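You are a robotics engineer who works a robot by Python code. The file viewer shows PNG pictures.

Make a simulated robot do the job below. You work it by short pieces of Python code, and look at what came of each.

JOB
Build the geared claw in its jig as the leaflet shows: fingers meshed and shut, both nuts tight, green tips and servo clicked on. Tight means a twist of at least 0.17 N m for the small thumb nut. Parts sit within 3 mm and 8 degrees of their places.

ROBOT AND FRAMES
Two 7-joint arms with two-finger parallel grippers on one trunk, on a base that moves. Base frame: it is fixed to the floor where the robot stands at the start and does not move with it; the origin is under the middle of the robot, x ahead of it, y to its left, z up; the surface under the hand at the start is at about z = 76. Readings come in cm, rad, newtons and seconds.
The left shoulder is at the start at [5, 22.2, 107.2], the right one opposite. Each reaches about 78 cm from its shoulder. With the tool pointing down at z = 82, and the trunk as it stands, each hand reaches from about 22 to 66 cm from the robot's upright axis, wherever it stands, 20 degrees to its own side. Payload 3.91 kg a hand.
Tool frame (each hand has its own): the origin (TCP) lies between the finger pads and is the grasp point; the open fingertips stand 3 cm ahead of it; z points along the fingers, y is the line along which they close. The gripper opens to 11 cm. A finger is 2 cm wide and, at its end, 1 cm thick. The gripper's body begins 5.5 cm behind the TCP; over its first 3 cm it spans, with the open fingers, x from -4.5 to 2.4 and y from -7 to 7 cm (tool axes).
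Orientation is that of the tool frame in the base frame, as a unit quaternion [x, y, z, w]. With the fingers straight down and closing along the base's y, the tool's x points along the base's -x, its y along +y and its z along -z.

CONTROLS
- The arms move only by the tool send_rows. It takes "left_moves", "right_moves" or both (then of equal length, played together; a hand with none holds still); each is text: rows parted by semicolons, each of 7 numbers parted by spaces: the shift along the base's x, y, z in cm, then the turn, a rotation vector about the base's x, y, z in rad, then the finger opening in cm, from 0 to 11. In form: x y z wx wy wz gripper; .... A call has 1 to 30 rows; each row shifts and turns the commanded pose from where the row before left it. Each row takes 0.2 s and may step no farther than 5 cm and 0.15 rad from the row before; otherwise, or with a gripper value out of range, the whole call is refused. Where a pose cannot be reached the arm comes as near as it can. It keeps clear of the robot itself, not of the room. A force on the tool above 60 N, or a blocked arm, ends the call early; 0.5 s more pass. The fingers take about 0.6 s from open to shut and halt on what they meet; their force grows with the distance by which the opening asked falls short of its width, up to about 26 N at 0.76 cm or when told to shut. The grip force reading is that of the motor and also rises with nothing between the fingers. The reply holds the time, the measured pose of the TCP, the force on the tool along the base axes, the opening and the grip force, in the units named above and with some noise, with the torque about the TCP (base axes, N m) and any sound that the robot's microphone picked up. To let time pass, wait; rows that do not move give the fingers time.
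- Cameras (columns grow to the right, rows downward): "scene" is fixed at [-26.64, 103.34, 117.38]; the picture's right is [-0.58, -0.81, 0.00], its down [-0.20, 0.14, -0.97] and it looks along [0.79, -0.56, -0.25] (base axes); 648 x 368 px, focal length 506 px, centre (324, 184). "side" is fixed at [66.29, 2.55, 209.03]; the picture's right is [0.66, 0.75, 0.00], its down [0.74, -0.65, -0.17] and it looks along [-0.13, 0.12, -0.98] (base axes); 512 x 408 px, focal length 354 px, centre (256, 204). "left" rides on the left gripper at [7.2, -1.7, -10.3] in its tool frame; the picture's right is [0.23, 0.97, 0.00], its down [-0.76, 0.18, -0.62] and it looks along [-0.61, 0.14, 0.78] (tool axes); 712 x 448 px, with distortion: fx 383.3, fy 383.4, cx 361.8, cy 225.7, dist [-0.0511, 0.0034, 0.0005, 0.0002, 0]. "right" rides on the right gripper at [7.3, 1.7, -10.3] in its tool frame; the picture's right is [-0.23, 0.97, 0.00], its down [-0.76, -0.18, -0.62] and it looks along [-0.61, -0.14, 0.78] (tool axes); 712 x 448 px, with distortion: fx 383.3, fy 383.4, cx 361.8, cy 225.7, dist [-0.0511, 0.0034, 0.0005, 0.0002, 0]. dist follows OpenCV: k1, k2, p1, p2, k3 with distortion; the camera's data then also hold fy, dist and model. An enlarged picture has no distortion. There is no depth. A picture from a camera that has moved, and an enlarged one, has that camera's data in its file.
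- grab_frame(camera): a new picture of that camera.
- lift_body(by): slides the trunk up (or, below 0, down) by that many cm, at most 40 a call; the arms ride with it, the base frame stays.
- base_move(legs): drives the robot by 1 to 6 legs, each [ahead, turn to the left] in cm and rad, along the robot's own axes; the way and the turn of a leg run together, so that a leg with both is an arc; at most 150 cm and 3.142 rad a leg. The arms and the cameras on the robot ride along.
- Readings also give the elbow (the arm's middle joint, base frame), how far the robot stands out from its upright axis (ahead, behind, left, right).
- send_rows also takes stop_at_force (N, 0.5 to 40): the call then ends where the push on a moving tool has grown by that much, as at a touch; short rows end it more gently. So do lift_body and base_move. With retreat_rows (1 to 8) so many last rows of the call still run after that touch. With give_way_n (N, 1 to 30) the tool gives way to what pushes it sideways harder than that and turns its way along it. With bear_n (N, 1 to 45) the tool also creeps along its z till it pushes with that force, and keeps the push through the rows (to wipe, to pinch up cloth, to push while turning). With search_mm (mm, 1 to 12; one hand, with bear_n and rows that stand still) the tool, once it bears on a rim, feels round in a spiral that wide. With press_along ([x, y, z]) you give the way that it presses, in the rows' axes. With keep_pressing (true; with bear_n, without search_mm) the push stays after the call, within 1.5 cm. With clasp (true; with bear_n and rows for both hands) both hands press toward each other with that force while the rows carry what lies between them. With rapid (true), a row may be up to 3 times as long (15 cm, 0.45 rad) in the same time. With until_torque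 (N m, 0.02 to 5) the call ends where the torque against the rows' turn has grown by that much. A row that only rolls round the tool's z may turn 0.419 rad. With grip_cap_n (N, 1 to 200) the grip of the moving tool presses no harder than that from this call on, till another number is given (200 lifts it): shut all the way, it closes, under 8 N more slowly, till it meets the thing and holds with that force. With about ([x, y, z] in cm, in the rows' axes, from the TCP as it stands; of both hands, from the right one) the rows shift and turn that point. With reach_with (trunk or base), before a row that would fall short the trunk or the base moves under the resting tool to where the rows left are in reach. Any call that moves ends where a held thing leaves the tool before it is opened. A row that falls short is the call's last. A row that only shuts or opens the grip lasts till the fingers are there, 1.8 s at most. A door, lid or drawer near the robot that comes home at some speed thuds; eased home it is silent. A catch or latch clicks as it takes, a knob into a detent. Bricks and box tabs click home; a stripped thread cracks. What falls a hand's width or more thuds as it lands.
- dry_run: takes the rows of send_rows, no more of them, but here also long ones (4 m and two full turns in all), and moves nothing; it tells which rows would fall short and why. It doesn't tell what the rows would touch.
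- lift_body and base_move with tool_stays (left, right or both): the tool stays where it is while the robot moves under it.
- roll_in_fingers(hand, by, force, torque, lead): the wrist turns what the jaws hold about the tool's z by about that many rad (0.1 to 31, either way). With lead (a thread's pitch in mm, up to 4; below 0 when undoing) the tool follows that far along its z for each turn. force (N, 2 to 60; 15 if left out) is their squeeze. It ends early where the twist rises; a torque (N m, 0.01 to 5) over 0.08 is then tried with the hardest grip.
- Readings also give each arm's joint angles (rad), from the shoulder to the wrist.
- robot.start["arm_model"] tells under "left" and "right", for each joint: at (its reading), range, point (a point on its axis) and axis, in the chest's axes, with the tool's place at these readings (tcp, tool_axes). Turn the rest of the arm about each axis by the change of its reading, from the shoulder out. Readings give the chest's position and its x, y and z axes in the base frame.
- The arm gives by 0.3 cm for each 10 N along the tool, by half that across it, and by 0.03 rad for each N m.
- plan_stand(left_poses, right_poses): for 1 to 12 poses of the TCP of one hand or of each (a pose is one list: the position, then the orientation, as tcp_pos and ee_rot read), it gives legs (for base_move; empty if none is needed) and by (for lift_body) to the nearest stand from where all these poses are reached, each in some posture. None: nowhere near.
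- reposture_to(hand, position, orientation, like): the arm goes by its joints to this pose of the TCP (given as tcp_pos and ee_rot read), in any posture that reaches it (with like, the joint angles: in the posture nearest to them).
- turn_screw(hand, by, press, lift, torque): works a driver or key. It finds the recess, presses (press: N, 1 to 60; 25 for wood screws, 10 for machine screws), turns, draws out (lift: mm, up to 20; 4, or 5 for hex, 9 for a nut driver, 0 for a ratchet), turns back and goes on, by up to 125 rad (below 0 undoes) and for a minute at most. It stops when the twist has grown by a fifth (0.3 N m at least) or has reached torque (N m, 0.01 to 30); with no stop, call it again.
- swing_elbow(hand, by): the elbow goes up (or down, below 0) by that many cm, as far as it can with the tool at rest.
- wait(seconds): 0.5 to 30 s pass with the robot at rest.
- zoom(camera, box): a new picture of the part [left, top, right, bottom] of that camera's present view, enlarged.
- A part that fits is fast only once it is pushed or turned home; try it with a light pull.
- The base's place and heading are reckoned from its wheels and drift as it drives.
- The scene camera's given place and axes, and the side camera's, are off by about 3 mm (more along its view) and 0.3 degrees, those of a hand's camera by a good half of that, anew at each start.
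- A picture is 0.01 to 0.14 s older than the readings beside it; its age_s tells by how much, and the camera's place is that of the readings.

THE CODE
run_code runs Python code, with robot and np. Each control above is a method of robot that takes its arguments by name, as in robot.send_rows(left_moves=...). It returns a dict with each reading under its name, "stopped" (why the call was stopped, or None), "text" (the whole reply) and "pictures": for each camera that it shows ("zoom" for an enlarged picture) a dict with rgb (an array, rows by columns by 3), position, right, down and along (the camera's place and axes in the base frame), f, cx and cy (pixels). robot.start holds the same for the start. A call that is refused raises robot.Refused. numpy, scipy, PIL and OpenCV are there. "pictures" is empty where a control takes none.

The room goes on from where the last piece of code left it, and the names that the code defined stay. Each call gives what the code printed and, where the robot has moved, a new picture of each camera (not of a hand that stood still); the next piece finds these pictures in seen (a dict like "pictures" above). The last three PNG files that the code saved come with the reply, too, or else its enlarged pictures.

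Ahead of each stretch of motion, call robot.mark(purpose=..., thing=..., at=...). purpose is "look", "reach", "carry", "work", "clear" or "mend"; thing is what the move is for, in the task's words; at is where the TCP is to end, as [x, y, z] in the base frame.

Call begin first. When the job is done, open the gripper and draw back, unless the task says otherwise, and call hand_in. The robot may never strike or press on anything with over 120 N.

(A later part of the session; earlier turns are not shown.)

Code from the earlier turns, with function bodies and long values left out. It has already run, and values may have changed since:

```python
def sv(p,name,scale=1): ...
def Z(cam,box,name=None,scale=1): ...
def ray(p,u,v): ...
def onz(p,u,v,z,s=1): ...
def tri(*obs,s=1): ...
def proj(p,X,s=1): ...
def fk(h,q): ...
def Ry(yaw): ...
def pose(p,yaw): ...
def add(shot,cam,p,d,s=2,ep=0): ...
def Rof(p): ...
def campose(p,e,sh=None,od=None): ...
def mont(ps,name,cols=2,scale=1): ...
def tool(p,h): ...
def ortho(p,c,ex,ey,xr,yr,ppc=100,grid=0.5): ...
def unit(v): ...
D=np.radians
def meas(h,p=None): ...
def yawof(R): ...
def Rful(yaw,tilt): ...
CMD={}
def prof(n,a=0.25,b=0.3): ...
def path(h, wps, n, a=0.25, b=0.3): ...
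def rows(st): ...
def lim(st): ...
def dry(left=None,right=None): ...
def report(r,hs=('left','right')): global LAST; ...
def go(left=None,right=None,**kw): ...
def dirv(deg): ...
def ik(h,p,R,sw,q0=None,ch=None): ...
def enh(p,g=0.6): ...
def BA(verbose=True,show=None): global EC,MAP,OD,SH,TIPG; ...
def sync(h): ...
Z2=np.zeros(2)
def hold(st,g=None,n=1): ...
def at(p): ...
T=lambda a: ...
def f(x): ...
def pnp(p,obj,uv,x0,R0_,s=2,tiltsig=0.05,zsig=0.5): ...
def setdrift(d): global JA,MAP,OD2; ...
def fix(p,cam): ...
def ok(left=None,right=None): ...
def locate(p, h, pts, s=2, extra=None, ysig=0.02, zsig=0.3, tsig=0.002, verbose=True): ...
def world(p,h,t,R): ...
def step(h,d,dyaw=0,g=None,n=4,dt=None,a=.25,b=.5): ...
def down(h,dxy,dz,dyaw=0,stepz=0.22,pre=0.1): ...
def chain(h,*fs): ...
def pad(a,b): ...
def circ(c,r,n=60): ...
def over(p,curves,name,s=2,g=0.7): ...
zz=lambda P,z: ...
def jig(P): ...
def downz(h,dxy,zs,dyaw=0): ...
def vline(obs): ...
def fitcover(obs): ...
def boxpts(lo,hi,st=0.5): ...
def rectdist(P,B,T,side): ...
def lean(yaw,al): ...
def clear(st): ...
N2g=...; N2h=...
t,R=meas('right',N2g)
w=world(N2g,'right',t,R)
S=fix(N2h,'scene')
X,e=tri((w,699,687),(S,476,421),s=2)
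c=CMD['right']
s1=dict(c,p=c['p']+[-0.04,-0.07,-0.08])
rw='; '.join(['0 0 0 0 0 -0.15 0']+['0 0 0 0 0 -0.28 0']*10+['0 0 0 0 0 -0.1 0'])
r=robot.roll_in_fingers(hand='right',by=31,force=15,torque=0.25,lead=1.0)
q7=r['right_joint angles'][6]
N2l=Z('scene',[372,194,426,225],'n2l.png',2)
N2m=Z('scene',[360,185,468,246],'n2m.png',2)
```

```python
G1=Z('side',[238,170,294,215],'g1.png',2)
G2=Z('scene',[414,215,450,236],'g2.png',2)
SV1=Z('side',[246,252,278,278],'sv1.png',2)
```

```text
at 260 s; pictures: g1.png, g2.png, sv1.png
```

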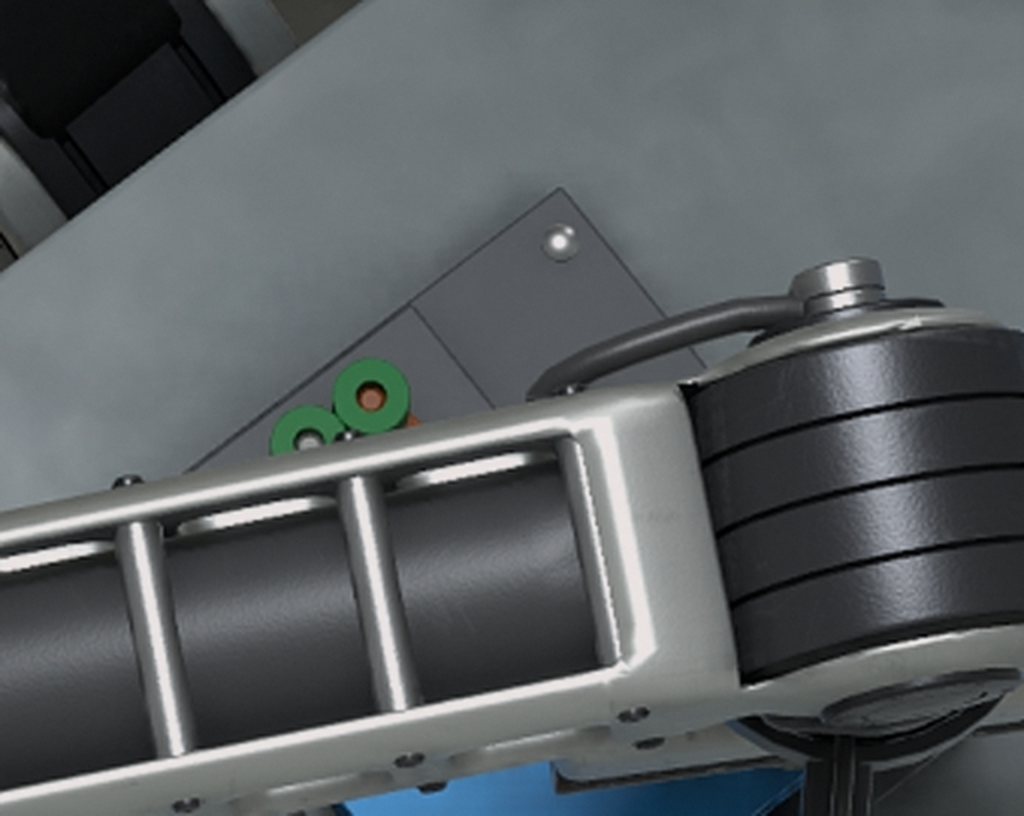

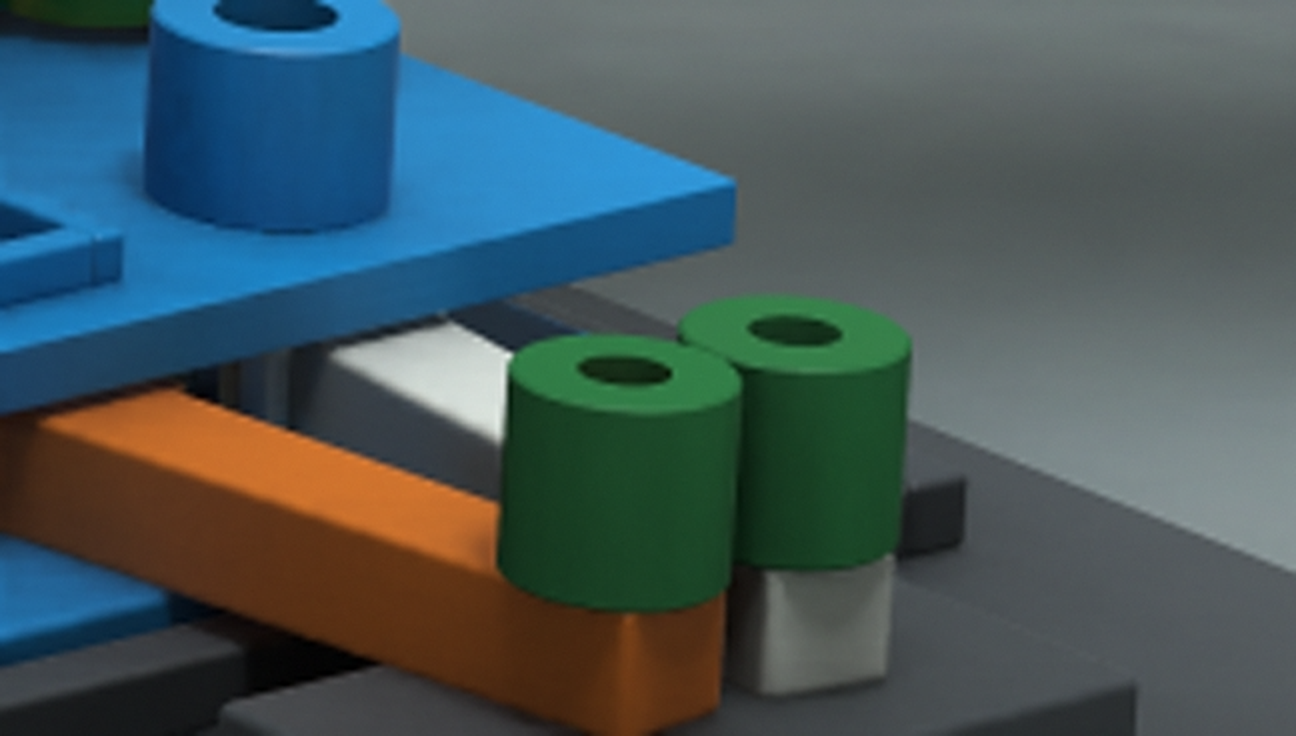

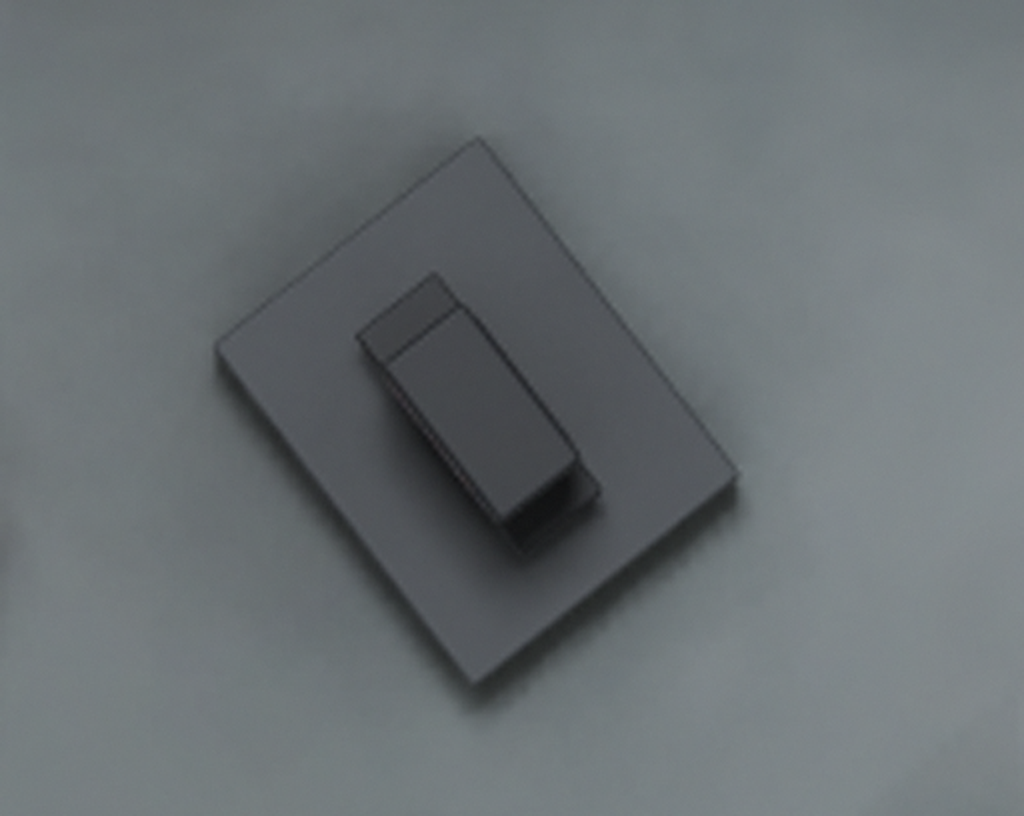

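```python
Sd=fix(G1,'side'); S=fix(G2,'scene')
a,e1=tri((Sd,371,396),(S,625,370),s=2); b,e2=tri((Sd,309,442),(S,794,330),s=2)
print(a,b,e1,e2,np.linalg.norm(a-b),jig(a),jig(b))
a=onz(Sd,371,396,80.08,2); b=onz(Sd,309,442,80.08,2); print(np.linalg.norm(a-b),jig(a),jig(b), 'dia',np.linalg.norm(onz(Sd,333,396,80.08,2)-onz(Sd,410,396,80.08,2)))
Sv=fix(SV1,'side')
top=np.array([onz(Sv,u,v,79.6,2) for u,v in [(386,364),(462,305),(577,456),(502,517)]])
stand=np.array([onz(Sv,u,v,77.1,2) for u,v in [(217,345),(479,138),(738,471),(474,681)]])
print(top,top.mean(0)); print(stand,stand.mean(0))
for P in (top,stand):
    d=(P[2]+P[3]-P[0]-P[1])/2; e=(P[1]+P[2]-P[0]-P[3])/2
    print(np.linalg.norm(d),np.linalg.norm(e),np.degrees(np.arctan2(d[1],d[0])),np.degrees(np.arctan2(e[1],e[0]))-90)
Sl=fix(N2l,'scene')
print('near-left top',tri((Sv,462,305),(Sl,1114,62),s=2),'near-right',tri((Sv,386,364),(Sl,1193,45),s=2))
print('tab near-left',tri((Sv,434,272),(Sl,1137,210),s=2),tri((Sv,356,337),(Sl,1213,196),s=2))
print('stand far-left',tri((Sv,738,471),(Sl,809,205),s=2))
for z in [77.0,77.1,77.2,77.3]: print(z,proj(Sl,zz(top[1],z),2))
```

```text
[47.119 20.686 80.08 ] [46.988 19.093 80.091] [0.01179901088707517, 0.011799010887063976] [0.005647397381375343, 0.005647397381389623] 1.5984662848124487 [-6.207  0.787 80.08 ] [-6.229 -0.811 80.091]
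1.6015481448670301 [-6.199  0.795 80.08 ] [-6.227 -0.806 80.08 ] dia 1.5859764722708964
[[66.669  2.902 79.6  ]
 [66.759  4.004 79.6  ]
 [68.917  3.834 79.6  ]
 [68.85   2.729 79.6  ]] [67.799  3.367 79.6  ]
[[65.169  1.604 77.1  ]
 [65.449  5.507 77.1  ]
 [70.347  5.165 77.1  ]
 [70.063  1.242 77.1  ]] [67.757  3.379 77.1  ]
2.1759575568079534 1.105880980161719 -4.526703509862005 -4.063335738208394
4.908664932426571 3.922826706396156 -4.108985248611594 -4.127224301029983
near-left top (array([66.761,  4.009, 79.455]), [0.0037149797049386194, 0.003714979704954201]) near-right (array([66.646,  2.883, 79.502]), [0.030535961721529375, 0.030535961721525257])
tab near-left (array([66.254,  4.051, 77.814]), [0.0002197056985881687, 0.00021970569858699118]) (array([66.194,  2.867, 77.792]), [0.005910448675959988, 0.0059104486759591545])
stand far-left (array([70.349,  5.167, 77.068]), [0.0013311051115010835, 0.0013311051115260798])
77.0 [[1103.913  266.707]]
77.1 [[1104.355  258.403]]
77.2 [[1104.797  250.096]]
77.3 [[1105.24   241.786]]
at 260 s; pictures: none, as the robot has not moved
```

```python
MAP['tO']=a; MAP['tW']=b
MAP['servo']=np.array([67.79,3.37,79.48])
for k,P in zip(['snr','snl','sfl','sfr'],stand): MAP[k]=zz(P,77.08)
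c=CMD['right']; yS=D(-184.1); tS=np.array([67.79,3.37,81.08])
st=path('right',[(c['p']+[0,0,1.5],c['yaw'],None,c['tilt']),(np.array([59.2,20.0,85.6]),None,None),(np.array([65.8,7.2,85.2]),yS,3.0,Z2),(tS+[-0.05,0.1,2.4],None,None),(tS+[0,0,1.2],None,None)],18,a=0.3,b=0.4)
print(clear(st+[dict(st[-1],p=tS)]))
for s in st: print(s['p'].round(2),round(np.degrees(s['yaw']),1))
if ok(None,st) and clear(st+[dict(st[-1],p=tS)]).min()>1:
    robot.mark(purpose='reach',thing='servo',at=at(tS))
    r=go(None,st,grip_cap_n=20)
    V1=Z('right',[230,40,490,204],'v1.png',2)
    V2=Z('scene',[390,188,444,219],'v2.png',2)
    V3=Z('side',[238,183,294,228],'v3.png',2)
```

```text
[ 5.979 12.925]
[57.69 22.83 82.94] -214.2
[57.69 22.83 83.27] -214.2
[57.69 22.83 84.12] -214.2
[57.83 22.56 84.85] -212.9
[58.64 21.05 85.46] -210.2
[59.55 19.34 85.6 ] -207.2
[60.4  17.71 85.59] -204.0
[61.26 16.04 85.57] -200.8
[62.13 14.35 85.53] -197.7
[63.   12.66 85.48] -194.5
[63.86 10.97 85.41] -191.4
[64.71  9.31 85.33] -188.2
[65.54  7.71 85.24] -185.1
[66.37  6.1  85.02] -184.1
[67.19  4.53 84.47] -184.1
[67.66  3.63 83.81] -184.1
[67.76  3.42 83.16] -184.1
[67.79  3.37 82.51] -184.1
[67.79  3.37 82.28] -184.1
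t 263.9 stopped: None | right joints allow a turn about the tool's z of: [2.618, -3.316] | chest [16.84, 38.12, 113.89]
  right cmd [67.79  3.37 82.28] -184.10 cam [67.811  3.45  82.083] 175.95 [-0.003 -0.003] read [67.71, 3.48, 81.92] 
     F [0.2, -0.2, 0.2] T [0.01, -0.01, 0.0] grip 3.13 0.2 elbow [40.49, -4.75, 103.6] q [1.028, 0.806, -1.105, 1.258, -1.936, 1.511, 0.426]
at 264 s; pictures: scene, right, side, v1.png, v2.png, v3.png
```

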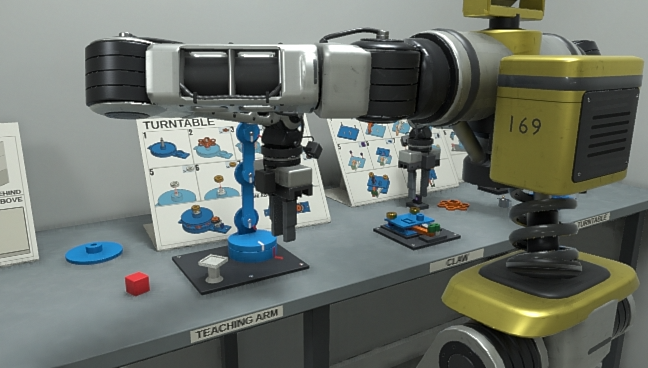

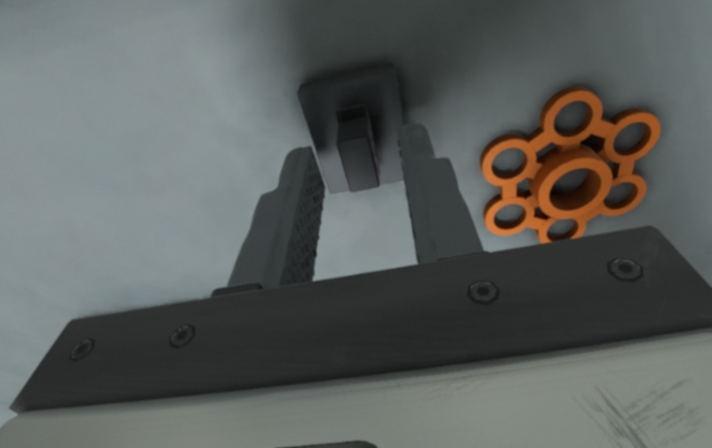

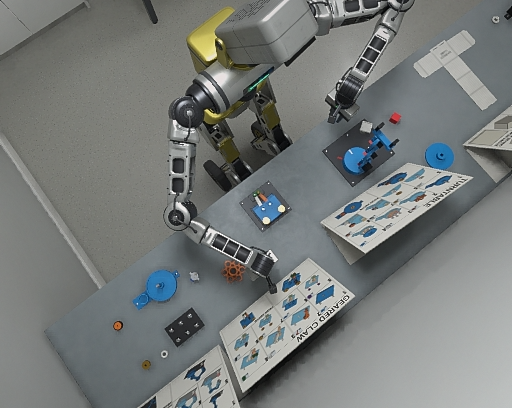

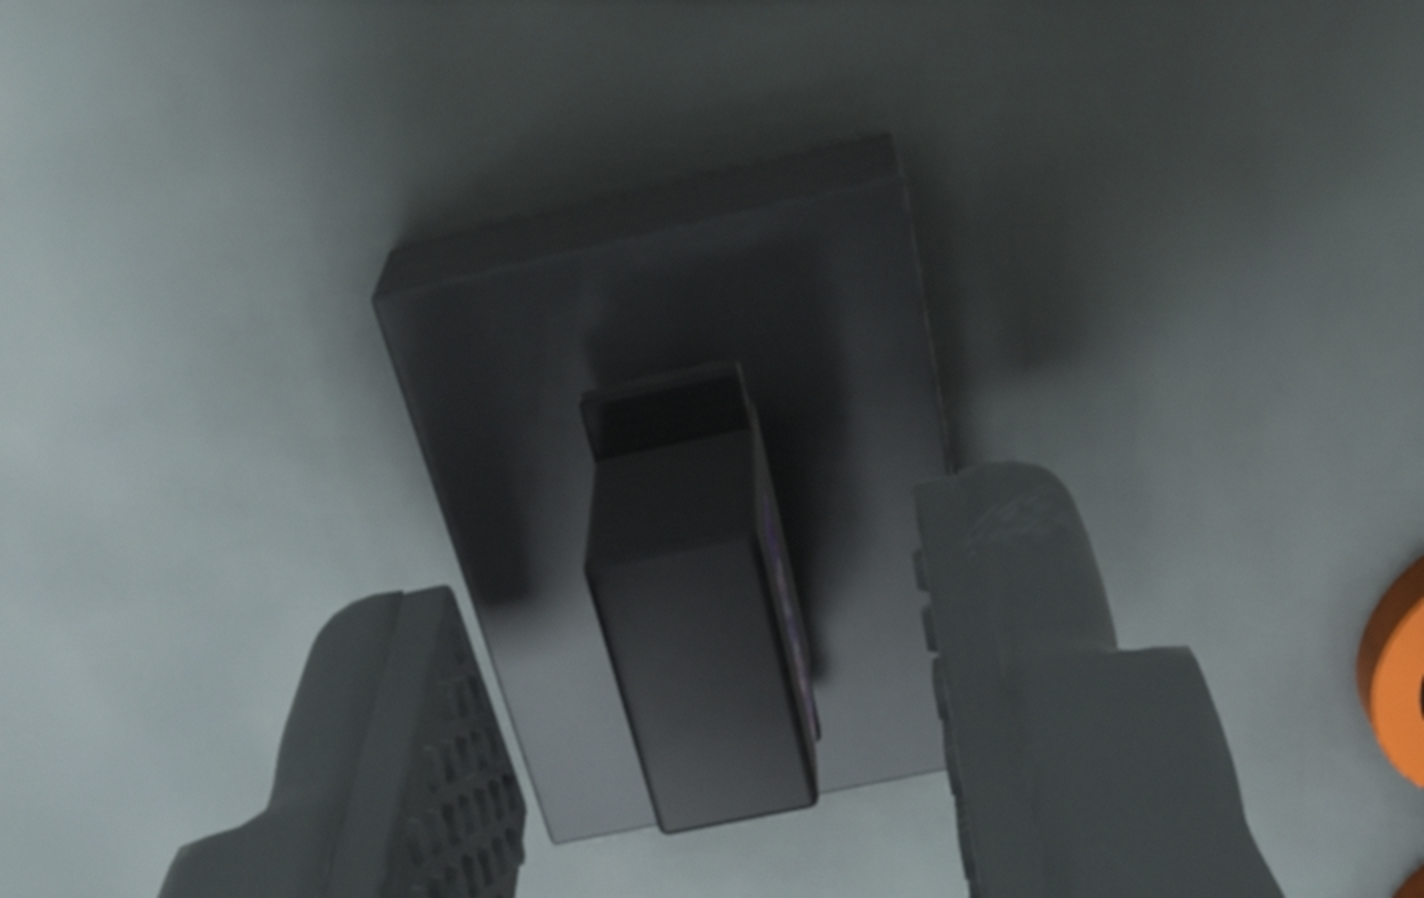

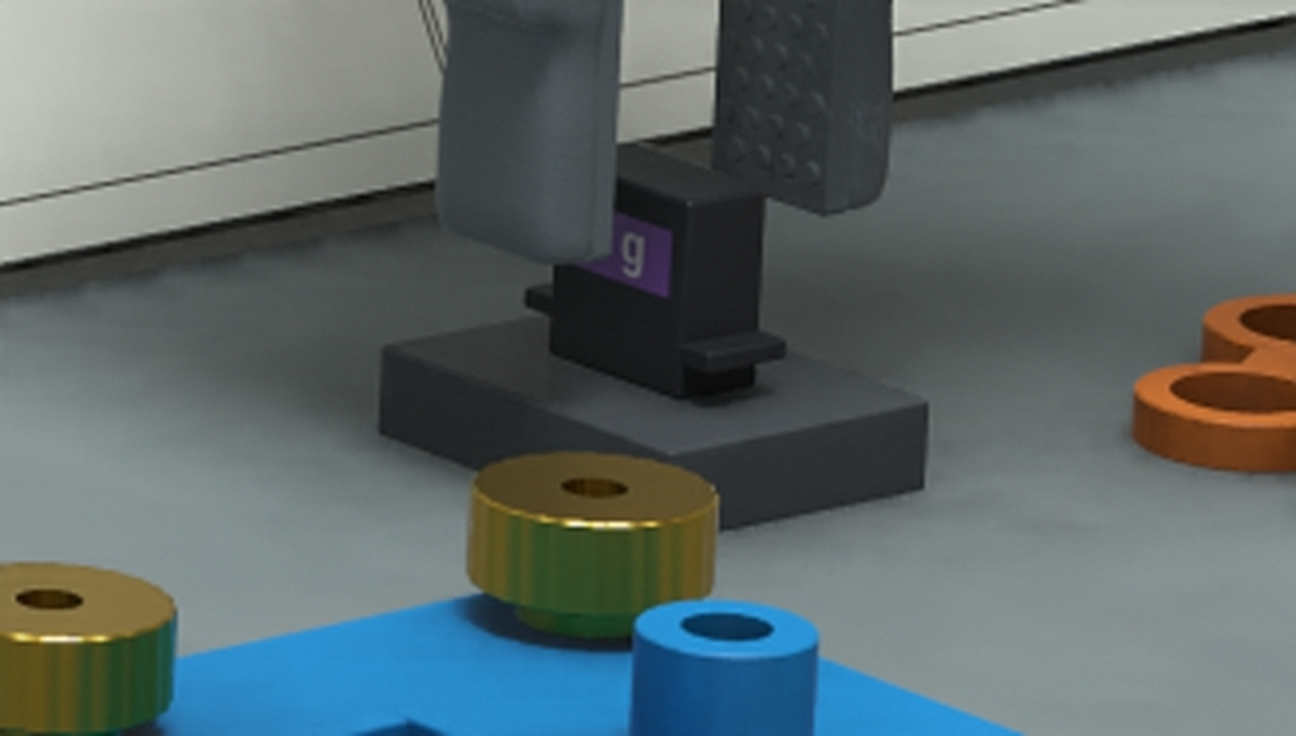

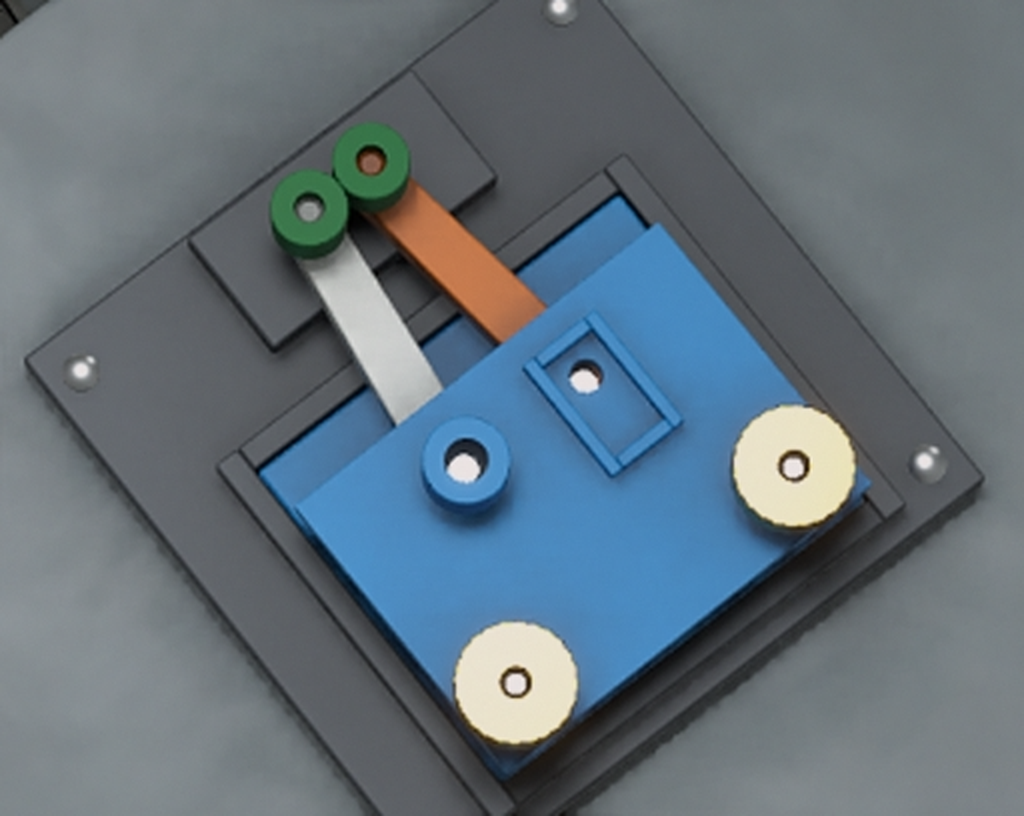

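```python
t,R,x=locate(V1,'right',{'sfl':(373,300),'sfr':(906,181),'snl':(553,843)},extra=[(V2,(-1,1.565,3),(825,215))])
w=world(V1,'right',t,R); print(t,np.degrees(yawof(R)))
tp=np.array([onz(w,u,v,79.48,2) for u,v in [(586,568),(758,535),(818,805),(662,834)]])
print(tp,tp.mean(0), R.T@(tp.mean(0)-t))
d=(tp[0]+tp[1]-tp[2]-tp[3])/2; print(np.linalg.norm(d),np.degrees(np.arctan2(d[1],d[0])), np.linalg.norm(tp[0]-tp[1]),np.linalg.norm(tp[2]-tp[3]))
Sd=fix(V3,'side'); Sl=fix(N2l,'scene'); Sm=fix(N2m,'scene')
new={}
for k,o1,o2 in [('po1',(Sd,595,310),(Sl,897,686)),('po2',(Sd,683,421),(Sl,697,600)),('po3',(Sd,612,475),(Sl,838,568)),('po4',(Sd,525,365),(Sl,1041,653)),('k4',(Sd,658,223),(Sm,525,504)),('k1',(Sd,297,510),(Sm,896,419)),('k3',(Sd,871,482),(Sm,293,403)),('kb',(Sd,465,460),(Sm,724,354)),('nL',(Sd,794,466),(Sl,476,456)),('nR',(Sd,516,682),(Sl,1021,344))]:
    X,e=tri(o1,o2,s=2); new[k]=X; print(k,X,round(e[0],3),MAP.get(k))
print('ksh',onz(Sd,586,376,79.2,2),'pin',onz(Sd,585,380,78.3,2),'k2',onz(Sd,508,772,79.15,2))
```

```text
locate: off [-0.033 -0.084 -0.122] [ 0.005 -0.037  0.627] res [ 1.2 -0.6 -2.9  0.3 -0.8 -1.5 -0.4  0.  -0.3  0.5 -3.3  1.3]
[67.778  3.366 81.961] 176.57743146594638
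[[68.932  3.877 79.48 ]
 [68.832  2.691 79.48 ]
 [66.645  2.85  79.48 ]
 [66.728  4.029 79.48 ]] [67.784  3.362 79.48 ] [ 0.011 -0.003  2.481]
2.2010705069615315 -4.053589688604104 1.189981508003357 1.1814496863626238
po1 [52.455 22.078 79.495] 0.019 [52.486 22.131 79.53 ]
po2 [55.392 21.859 79.526] 0.004 [55.363 21.918 79.53 ]
po3 [55.254 20.024 79.541] 0.01 [55.225 20.15  79.53 ]
po4 [52.337 20.227 79.5  ] 0.024 [52.353 20.327 79.53 ]
k4 [51.956 24.358 79.143] 0.005 [51.962 24.458 79.15 ]
k1 [51.388 14.761 79.122] 0.028 [51.332 14.904 79.15 ]
k3 [58.882 23.914 79.187] 0.011 [58.944 23.96  79.15 ]
kb [53.114 17.858 80.592] 0.004 [53.056 17.988 80.56 ]
nL [57.679 22.737 80.583] 0.009 None
nR [57.163 15.557 80.588] 0.006 None
ksh [53.333 21.065 79.2  ] pin [53.287 21.128 78.3  ] k2 [58.315 14.351 79.15 ]
at 264 s; pictures: none, as the robot has not moved
```

```python
MAP.update(new); MAP['ksh']=np.array([53.32,21.08,79.15]); MAP['k2']=np.array([58.315,14.33,79.17])
st=hold(step('right',[0,0,-0.9],dyaw=-0.4,g=2.2,n=3),0,1)
if ok(None,st):
    r=go(None,st,grip_cap_n=20)
    V4=Z('right',[230,60,490,224],'v4.png',2)
    V4s=Z('scene',[390,188,444,219])
    if 1.0<r['right_grip_width']<1.35:
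        robot.mark(purpose='carry',thing='servo',at=[53.87,21.05,83.15])
        st=step('right',[0,0,3.2],n=5,a=0.5,b=0.3)
        r=go(None,st,stop_at_force=8)
        V5=Z('right',[230,60,490,224],'v5.png',2)
        V6=Z('scene',[390,180,444,211],'v6.png',2)
```

```text
t 265.6 stopped: None | right joints allow a turn about the tool's z of: [2.618, -3.316] | chest [16.84, 38.12, 113.89]
  right cmd [67.79  3.37 81.38] -184.50 cam [67.865  3.515 81.337] 175.56 [-0.003 -0.001] read [67.71, 3.53, 81.15] 
     F [-0.1, -0.4, -0.4] T [-0.02, -0.02, -0.01] grip 1.17 16.6 elbow [40.28, -4.54, 103.17] q [1.018, 0.799, -1.11, 1.244, -1.943, 1.494, 0.428]
t 267.4 stopped: None | right joints allow a turn about the tool's z of: [2.618, -3.491] | chest [16.84, 38.12, 113.89]
  right cmd [67.79  3.37 84.58] -184.50 cam [67.712  3.273 84.403] 175.68 [-0.001 -0.001] read [67.75, 3.51, 84.36] 
     F [0.1, -0.4, -0.1] T [0.02, 0.04, 0.02] grip 1.16 16.1 elbow [40.1, -5.32, 104.14] q [1.061, 0.827, -1.093, 1.299, -1.92, 1.564, 0.447]
at 267 s; pictures: scene, right, side, v4.png, v5.png, v6.png
```

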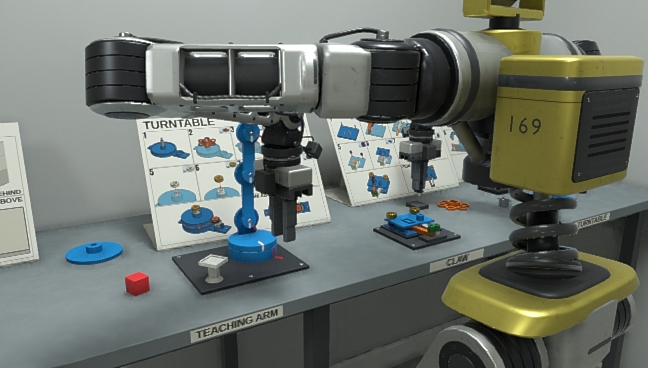

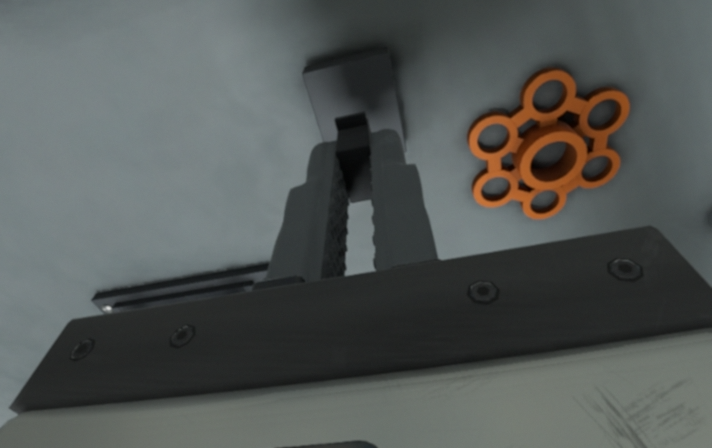

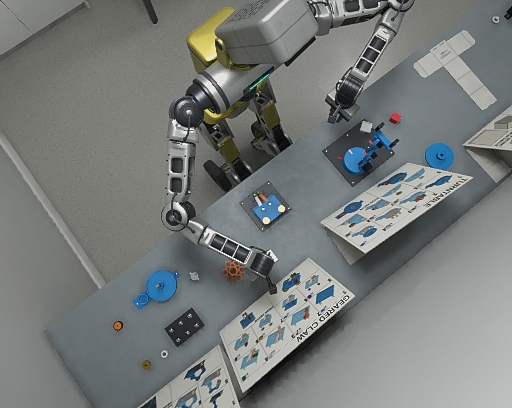

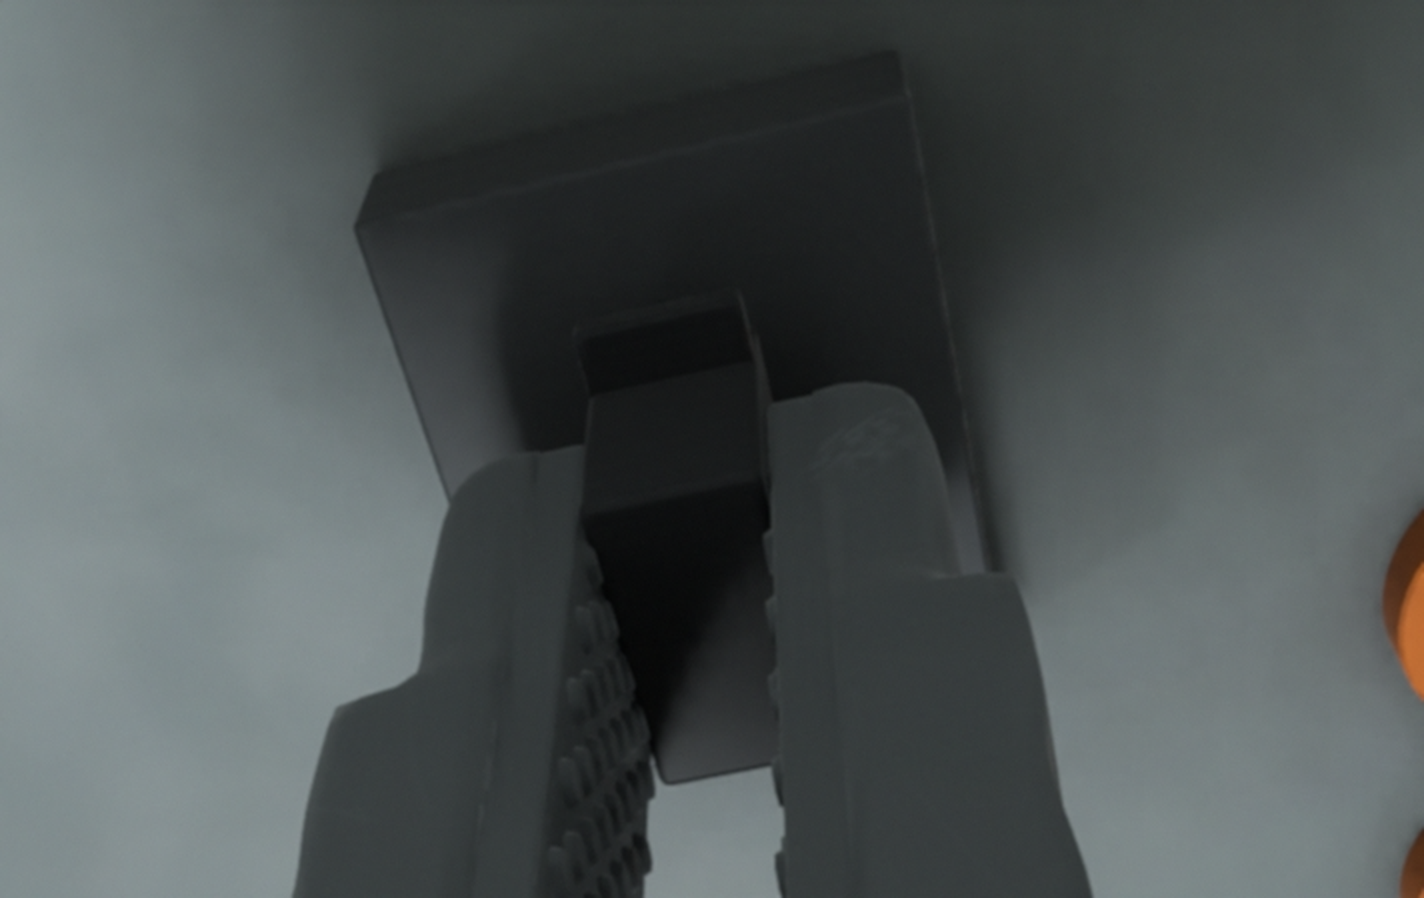

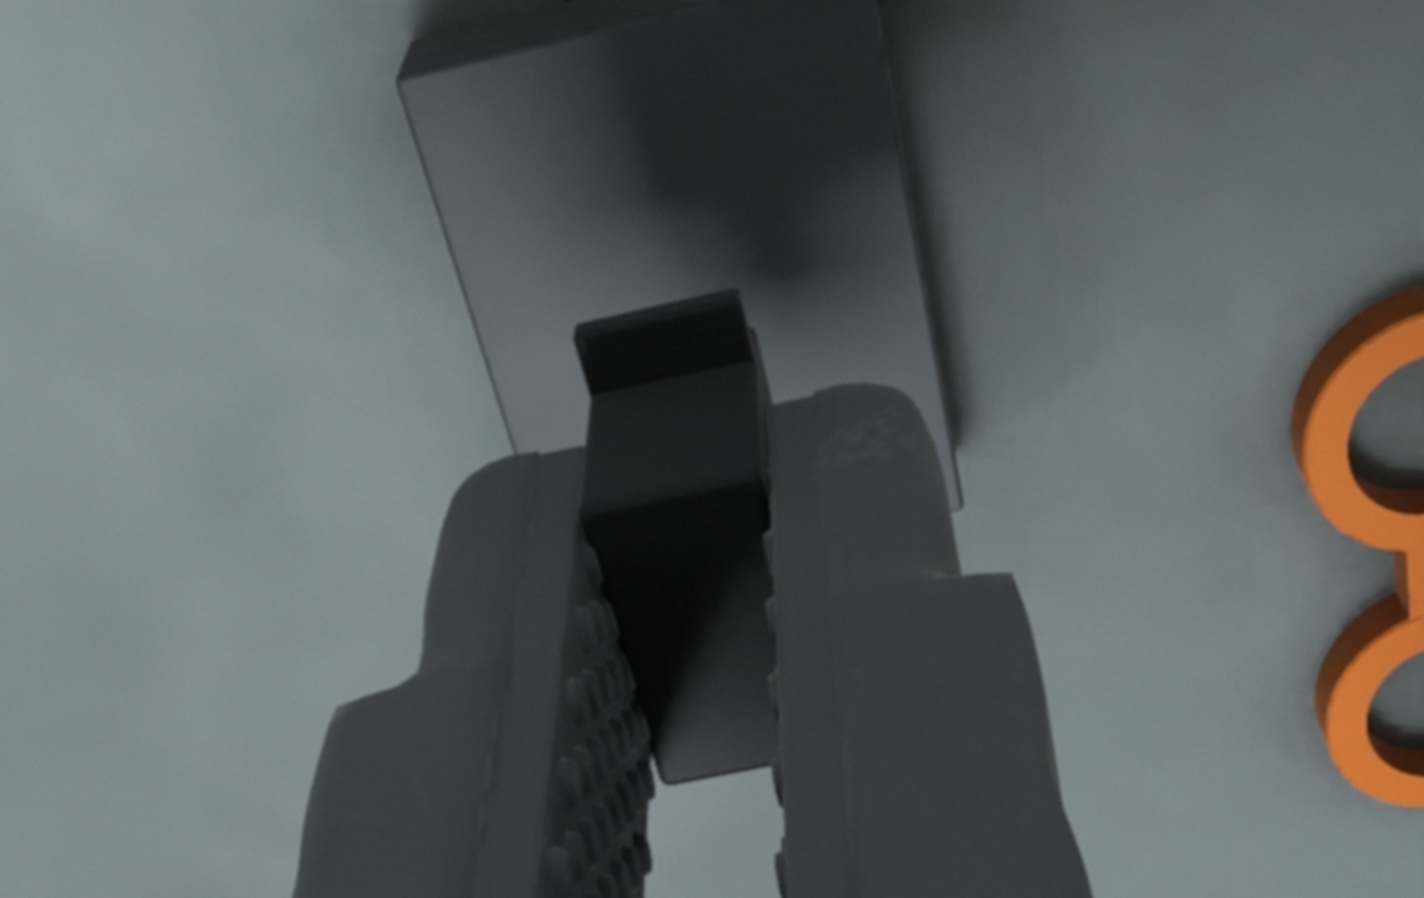

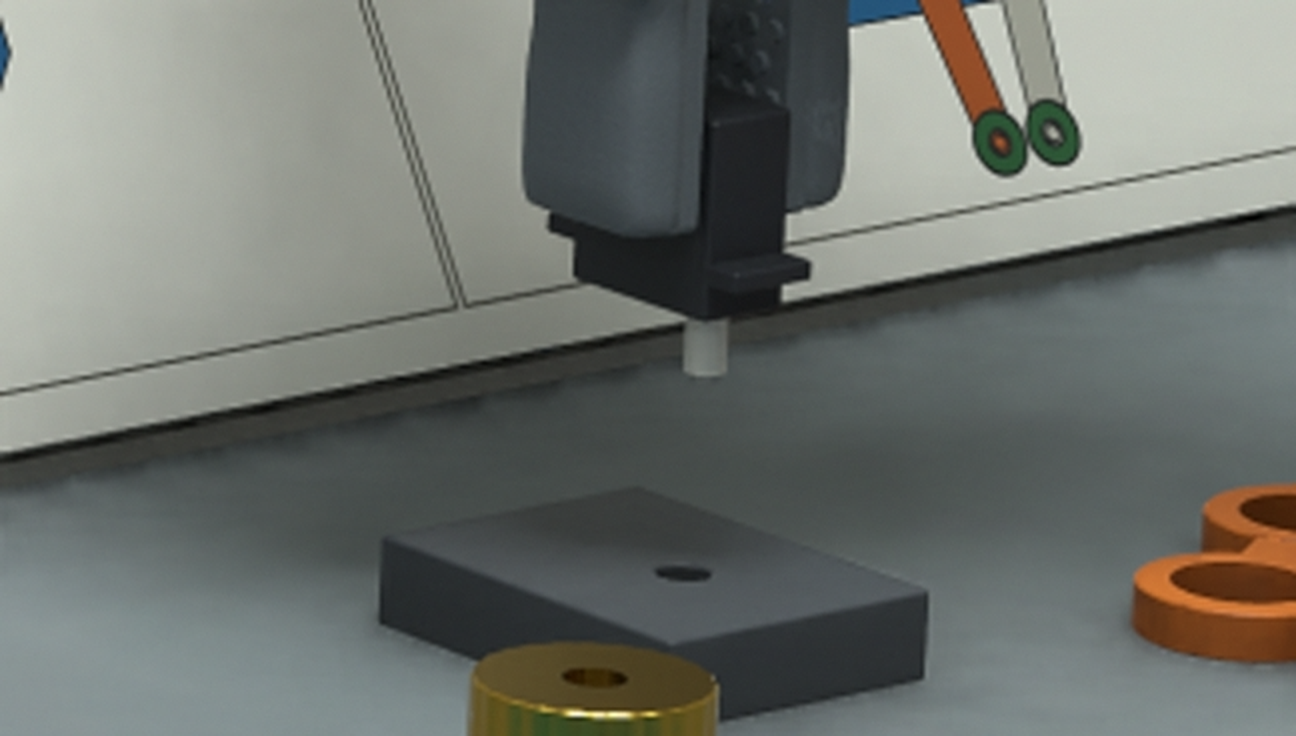

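```python
t,R,x=locate(V5,'right',{'sfl':(397,81),'snr':(963,509)},extra=[(V6,(-1,-0.59,3),(697,228))],ysig=0.005)
w=world(V5,'right',t,R); S=fix(V6,'scene'); print(t,np.degrees(yawof(R)))
t4,R4,x=locate(V4,'right',{'sfl':(355,227),'sfr':(909,95),tuple(tp[0]):(580,517),tuple(tp[1]):(762,480),tuple(tp[3]):(663,785)},ysig=0.01)
print(t4,np.degrees(yawof(R4)))
ex=np.array([np.cos(D(-4.1)),np.sin(D(-4.1)),0]); ey=np.cross([0,0,1],ex)
svC=R4.T@(zz(MAP['servo'],77.08)-t4); print('servo bottom centre in tool',svC)
hole=onz(S,683,573,77.08,2); print('stand hole',hole,(hole-MAP['servo'])@ex,(hole-MAP['servo'])@ey)
svSh=R4.T@(zz(MAP['servo'],77.08)-0.55*ex-t4)
for L in (0,0.8,0.9,1.0): print(L,proj(S,t+R@svSh-[0,0,L],2))
pc=np.mean([MAP[k] for k in('po1','po2','po3','po4')],0); dpo=(MAP['po2']+MAP['po3']-MAP['po1']-MAP['po4'])/2
dk=(MAP['k3']+MAP['k4']-MAP['k1']-MAP['k2'])/2
print('pocket',pc,np.degrees(np.arctan2(dpo[1],dpo[0])),np.degrees(np.arctan2(dk[1],dk[0]))-90,(MAP['ksh']-pc)@ex,(MAP['ksh']-pc)@ey)
```

```text
locate: off [-0.004  0.035  0.019] [-0.025  0.036  0.02 ] res [ 1.7  1.4 -0.8 -1.2  0.1 -0.2  0.3  0.1  1.3  0.5]
[67.708  3.307 84.421] 175.70402761998108
locate: off [-0.141 -0.111 -0.273] [0.008 0.087 0.193] res [ 0.4  0.3 -0.1  0.9 -0.4 -1.5 -0.4 -1.3  0.7  1.9 -0.9  0.1  0.8  0.3]
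[67.723  3.404 81.064] 175.7530916237625
servo bottom centre in tool [0.086 0.024 3.984]
stand hole [67.263  3.374 77.08 ] -0.5261359035052072 -0.03419843446928212
0 [[703.165 293.664]]
0.8 [[699.592 360.475]]
0.9 [[699.146 368.813]]
1.0 [[698.7   377.147]]
pocket [53.86  21.047 79.515] -4.127973016342129 -3.383995668944152 -0.5406175771507411 -0.005703659589948544
at 267 s; pictures: none, as the robot has not moved
```

```python
yP=D(-184.15); tP=zz(pc,80.6)-Ry(yP)@svC; print(tP)
c=CMD['right']
st=path('right',[(np.array([66.2,5.4,86.2]),None,None),(np.array([61,12,87.2]),None,None),(np.array([55.6,18.8,86.7]),yP,None),(tP+[0.15,-0.2,1.1],None,None),(tP,None,None)],16,a=0.25,b=0.45)
if ok(None,st):
    r=go(None,st)
    V7=Z('right',[230,40,490,204],'v7.png',2)
    V8=Z('scene',[388,203,424,228],'v8.png',2)
```

```text
[53.776 21.077 84.584]
t 270.9 stopped: None | right joints allow a turn about the tool's z of: [1.92, -4.189] | chest [16.84, 38.12, 113.89]
  right cmd [53.776 21.077 84.584] -184.15 cam [53.822 21.275 84.479] 176.19 [-0.002 -0.001] read [53.91, 21.23, 84.37] 
     F [-0.4, -0.6, -0.5] T [-0.01, 0.03, 0.0] grip 1.16 16.4 elbow [39.7, -3.52, 100.67] q [0.918, 0.764, -1.173, 2.023, -2.018, 1.695, 1.185]
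at 271 s; pictures: scene, right, side, v7.png, v8.png
```

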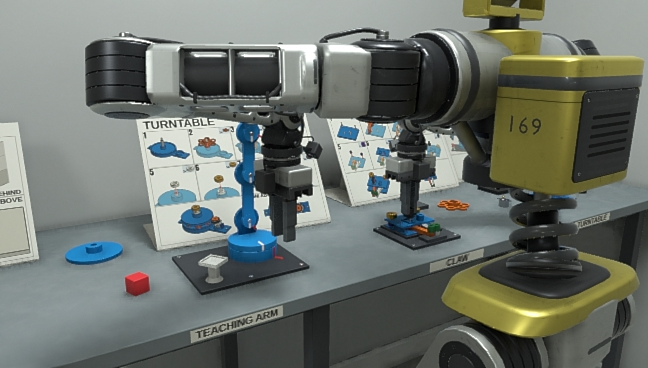

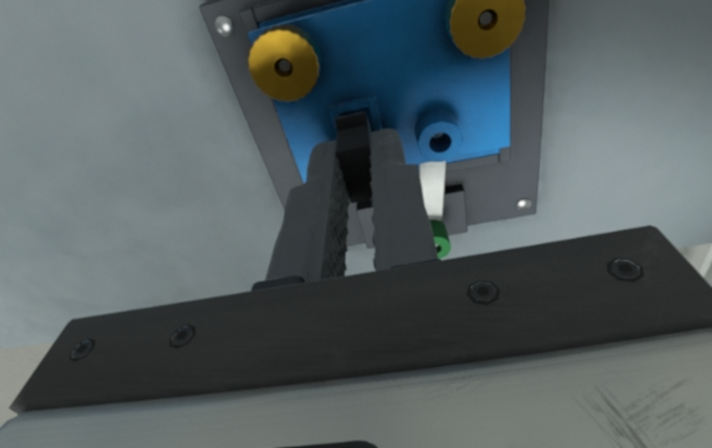

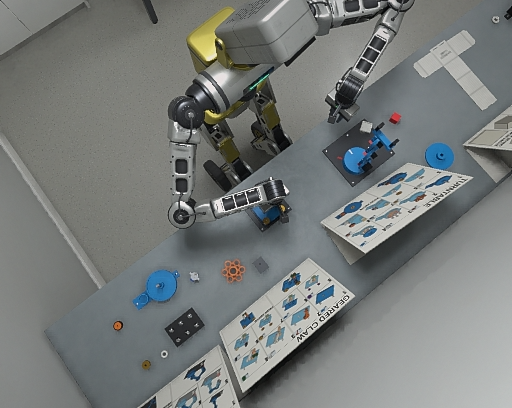

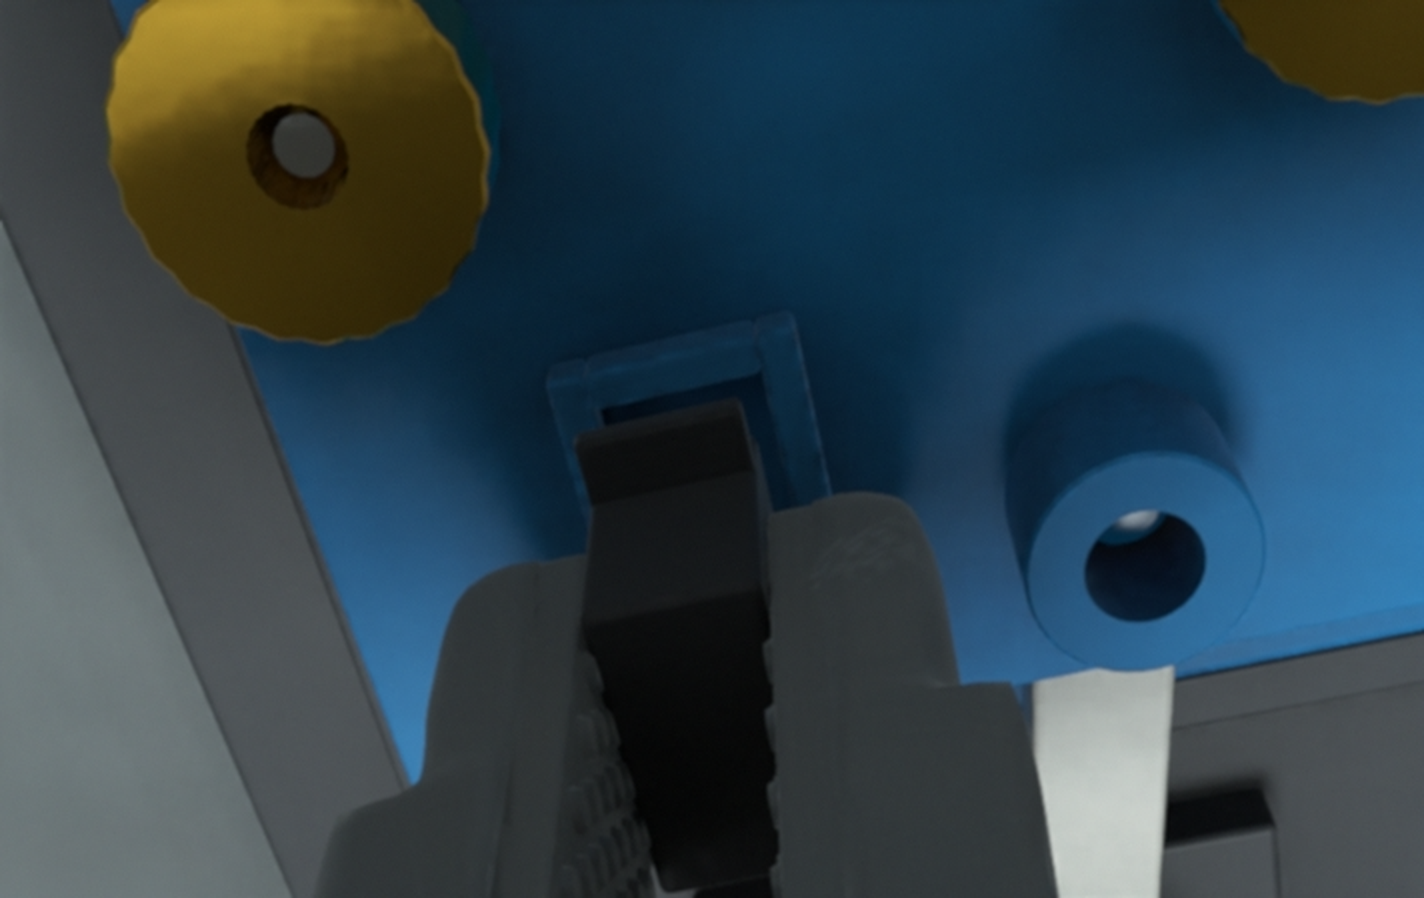

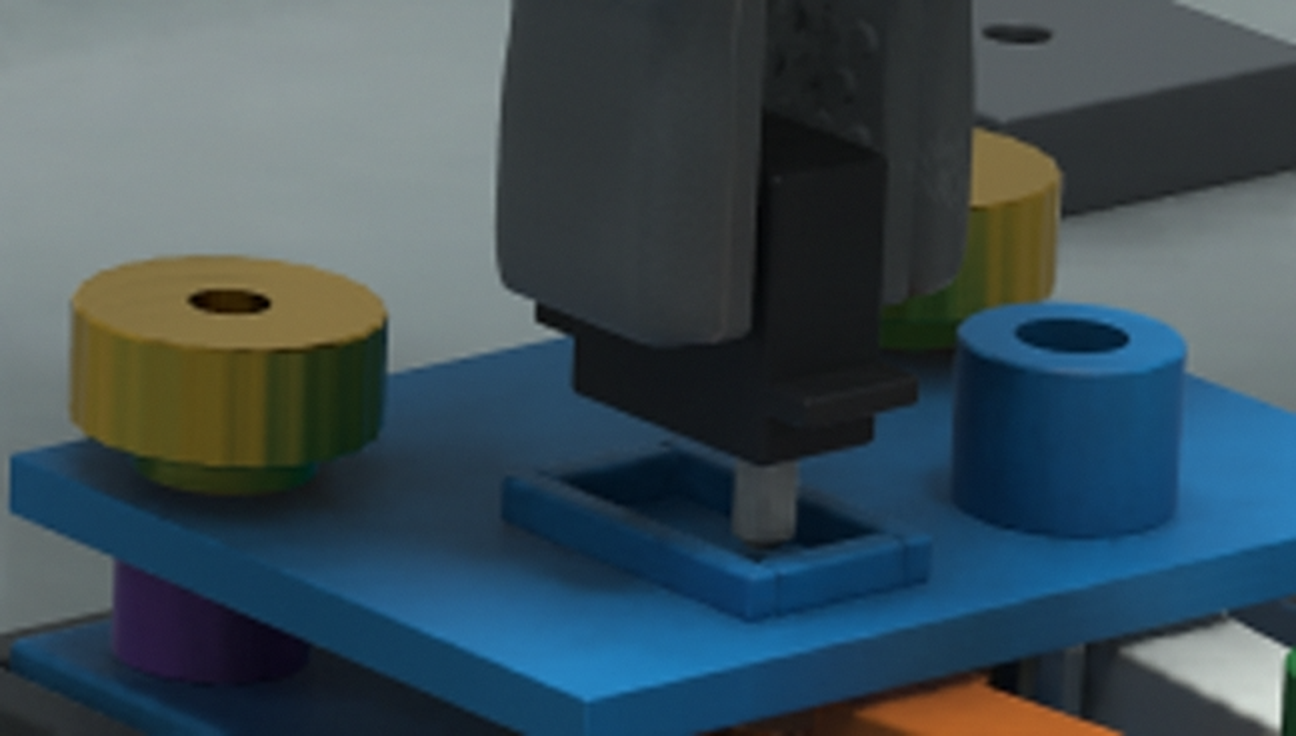

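```python
tipq=svSh+np.array([0,0,0.9])
t,R,x=locate(V7,'right',{'nL':(297,156),'kb':(1145,565),'po2':(545,386),'po3':(798,330)},extra=[(V8,(-1,-0.59,3),(750,333))])
S=fix(V8,'scene'); w=world(V7,'right',t,R)
print(t,np.degrees(yawof(R)))
sb=t+R@svC; print('servo bottom centre',sb,'pocket',pc,'off',pc-sb)
print('shaft tip pred',proj(S,t+R@tipq,2),'obs (765,538)')
for k,uv in [('po1',(745,577)),('po2',(502,479)),('po4',(932,539)),('nL',(229,300)),('kb',(1072,335))]: print(k,proj(S,MAP[k],2),uv)
for sx,sy,uv in [(1,1,(573,391)),(-1,1,(762,468)),(-1,-1,(874,441))]:
    print(proj(S,sb+1.125*sx*ex+0.6*sy*ey,2),uv)
print('inner corners by hand cam',onz(w,600,409,79.52,2),onz(w,762,374,79.52,2),pc+1.17*ex+0.63*ey,pc+1.17*ex-0.63*ey)
print('tab by hand cam',(onz(w,574,447,sb[2]+0.72,2)+onz(w,742,409,sb[2]+0.72,2))/2, sb+1.6*ex)
```

```text
locate: off [-0.036 -0.155 -0.07 ] [-0.049 -0.001 -0.305] res [ 0.8  1.9  2.3  0.6  3.7 -1.7 -4.5  0.  -0.2 -0.4 -0.  -0.3  2.1 -0. ]
[53.786 21.12  84.409] 175.88346290513584
servo bottom centre [53.863 21.082 80.425] pocket [53.86  21.047 79.515] off [-0.003 -0.035 -0.91 ]
shaft tip pred [[756.514 530.184]] obs (765,538)
po1 [[748.217 585.396]] (745, 577)
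po2 [[502.223 478.929]] (502, 479)
po4 [[926.161 544.45 ]] (932, 539)
nL [[227.585 300.294]] (229, 300)
kb [[1070.588  333.656]] (1072, 335)
[[562.948 377.259]] (573, 391)
[[752.359 453.84 ]] (762, 468)
[[868.351 428.733]] (874, 441)
inner corners by hand cam [55.087 21.581 79.52 ] [54.984 20.316 79.52 ] [55.072 21.592 79.515] [54.982 20.335 79.515]
tab by hand cam [55.44  20.962 81.145] [55.459 20.967 80.425]
at 271 s; pictures: none, as the robot has not moved
```

```python
st=down('right',(0.04,-0.04),1.3)
if ok(None,st):
    r=go(None,st,stop_at_force=4)
    print([l for l in r['text'].split('\n') if 'sound' in l or 'heard' in l])
    V9=Z('right',[230,40,490,204],'v9.png',2)
    V10=Z('scene',[388,203,424,228],'v10.png',2)
```

```text
t 273.1 stopped: stopped in row 7 (right hand): the force on the tool changed by as much as was asked; the commanded pose now lies on the row's line, as far along as the tool got | right joints allow a turn about the tool's z of: [2.094, -4.189] / heard: snap / stopped in row 7 (right hand): the force on the tool changed by as much as was asked; the commanded pose now lies on the row's line, as far along as the tool got | chest [16.84, 38.12, 113.89]
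  right cmd [53.816 21.037 83.284] -184.15 cam [53.777 21.173 83.385] 176.17 [-0.001 -0.002] read [53.82, 21.25, 83.26] 
     F [0.4, 0.7, 0.4] T [0.03, 0.0, 0.0] grip 1.16 16.6 elbow [39.61, -3.33, 100.49] q [0.901, 0.763, -1.185, 2.005, -2.04, 1.67, 1.175]
['heard: snap']
at 273 s; pictures: scene, right, side, v9.png, v10.png
```

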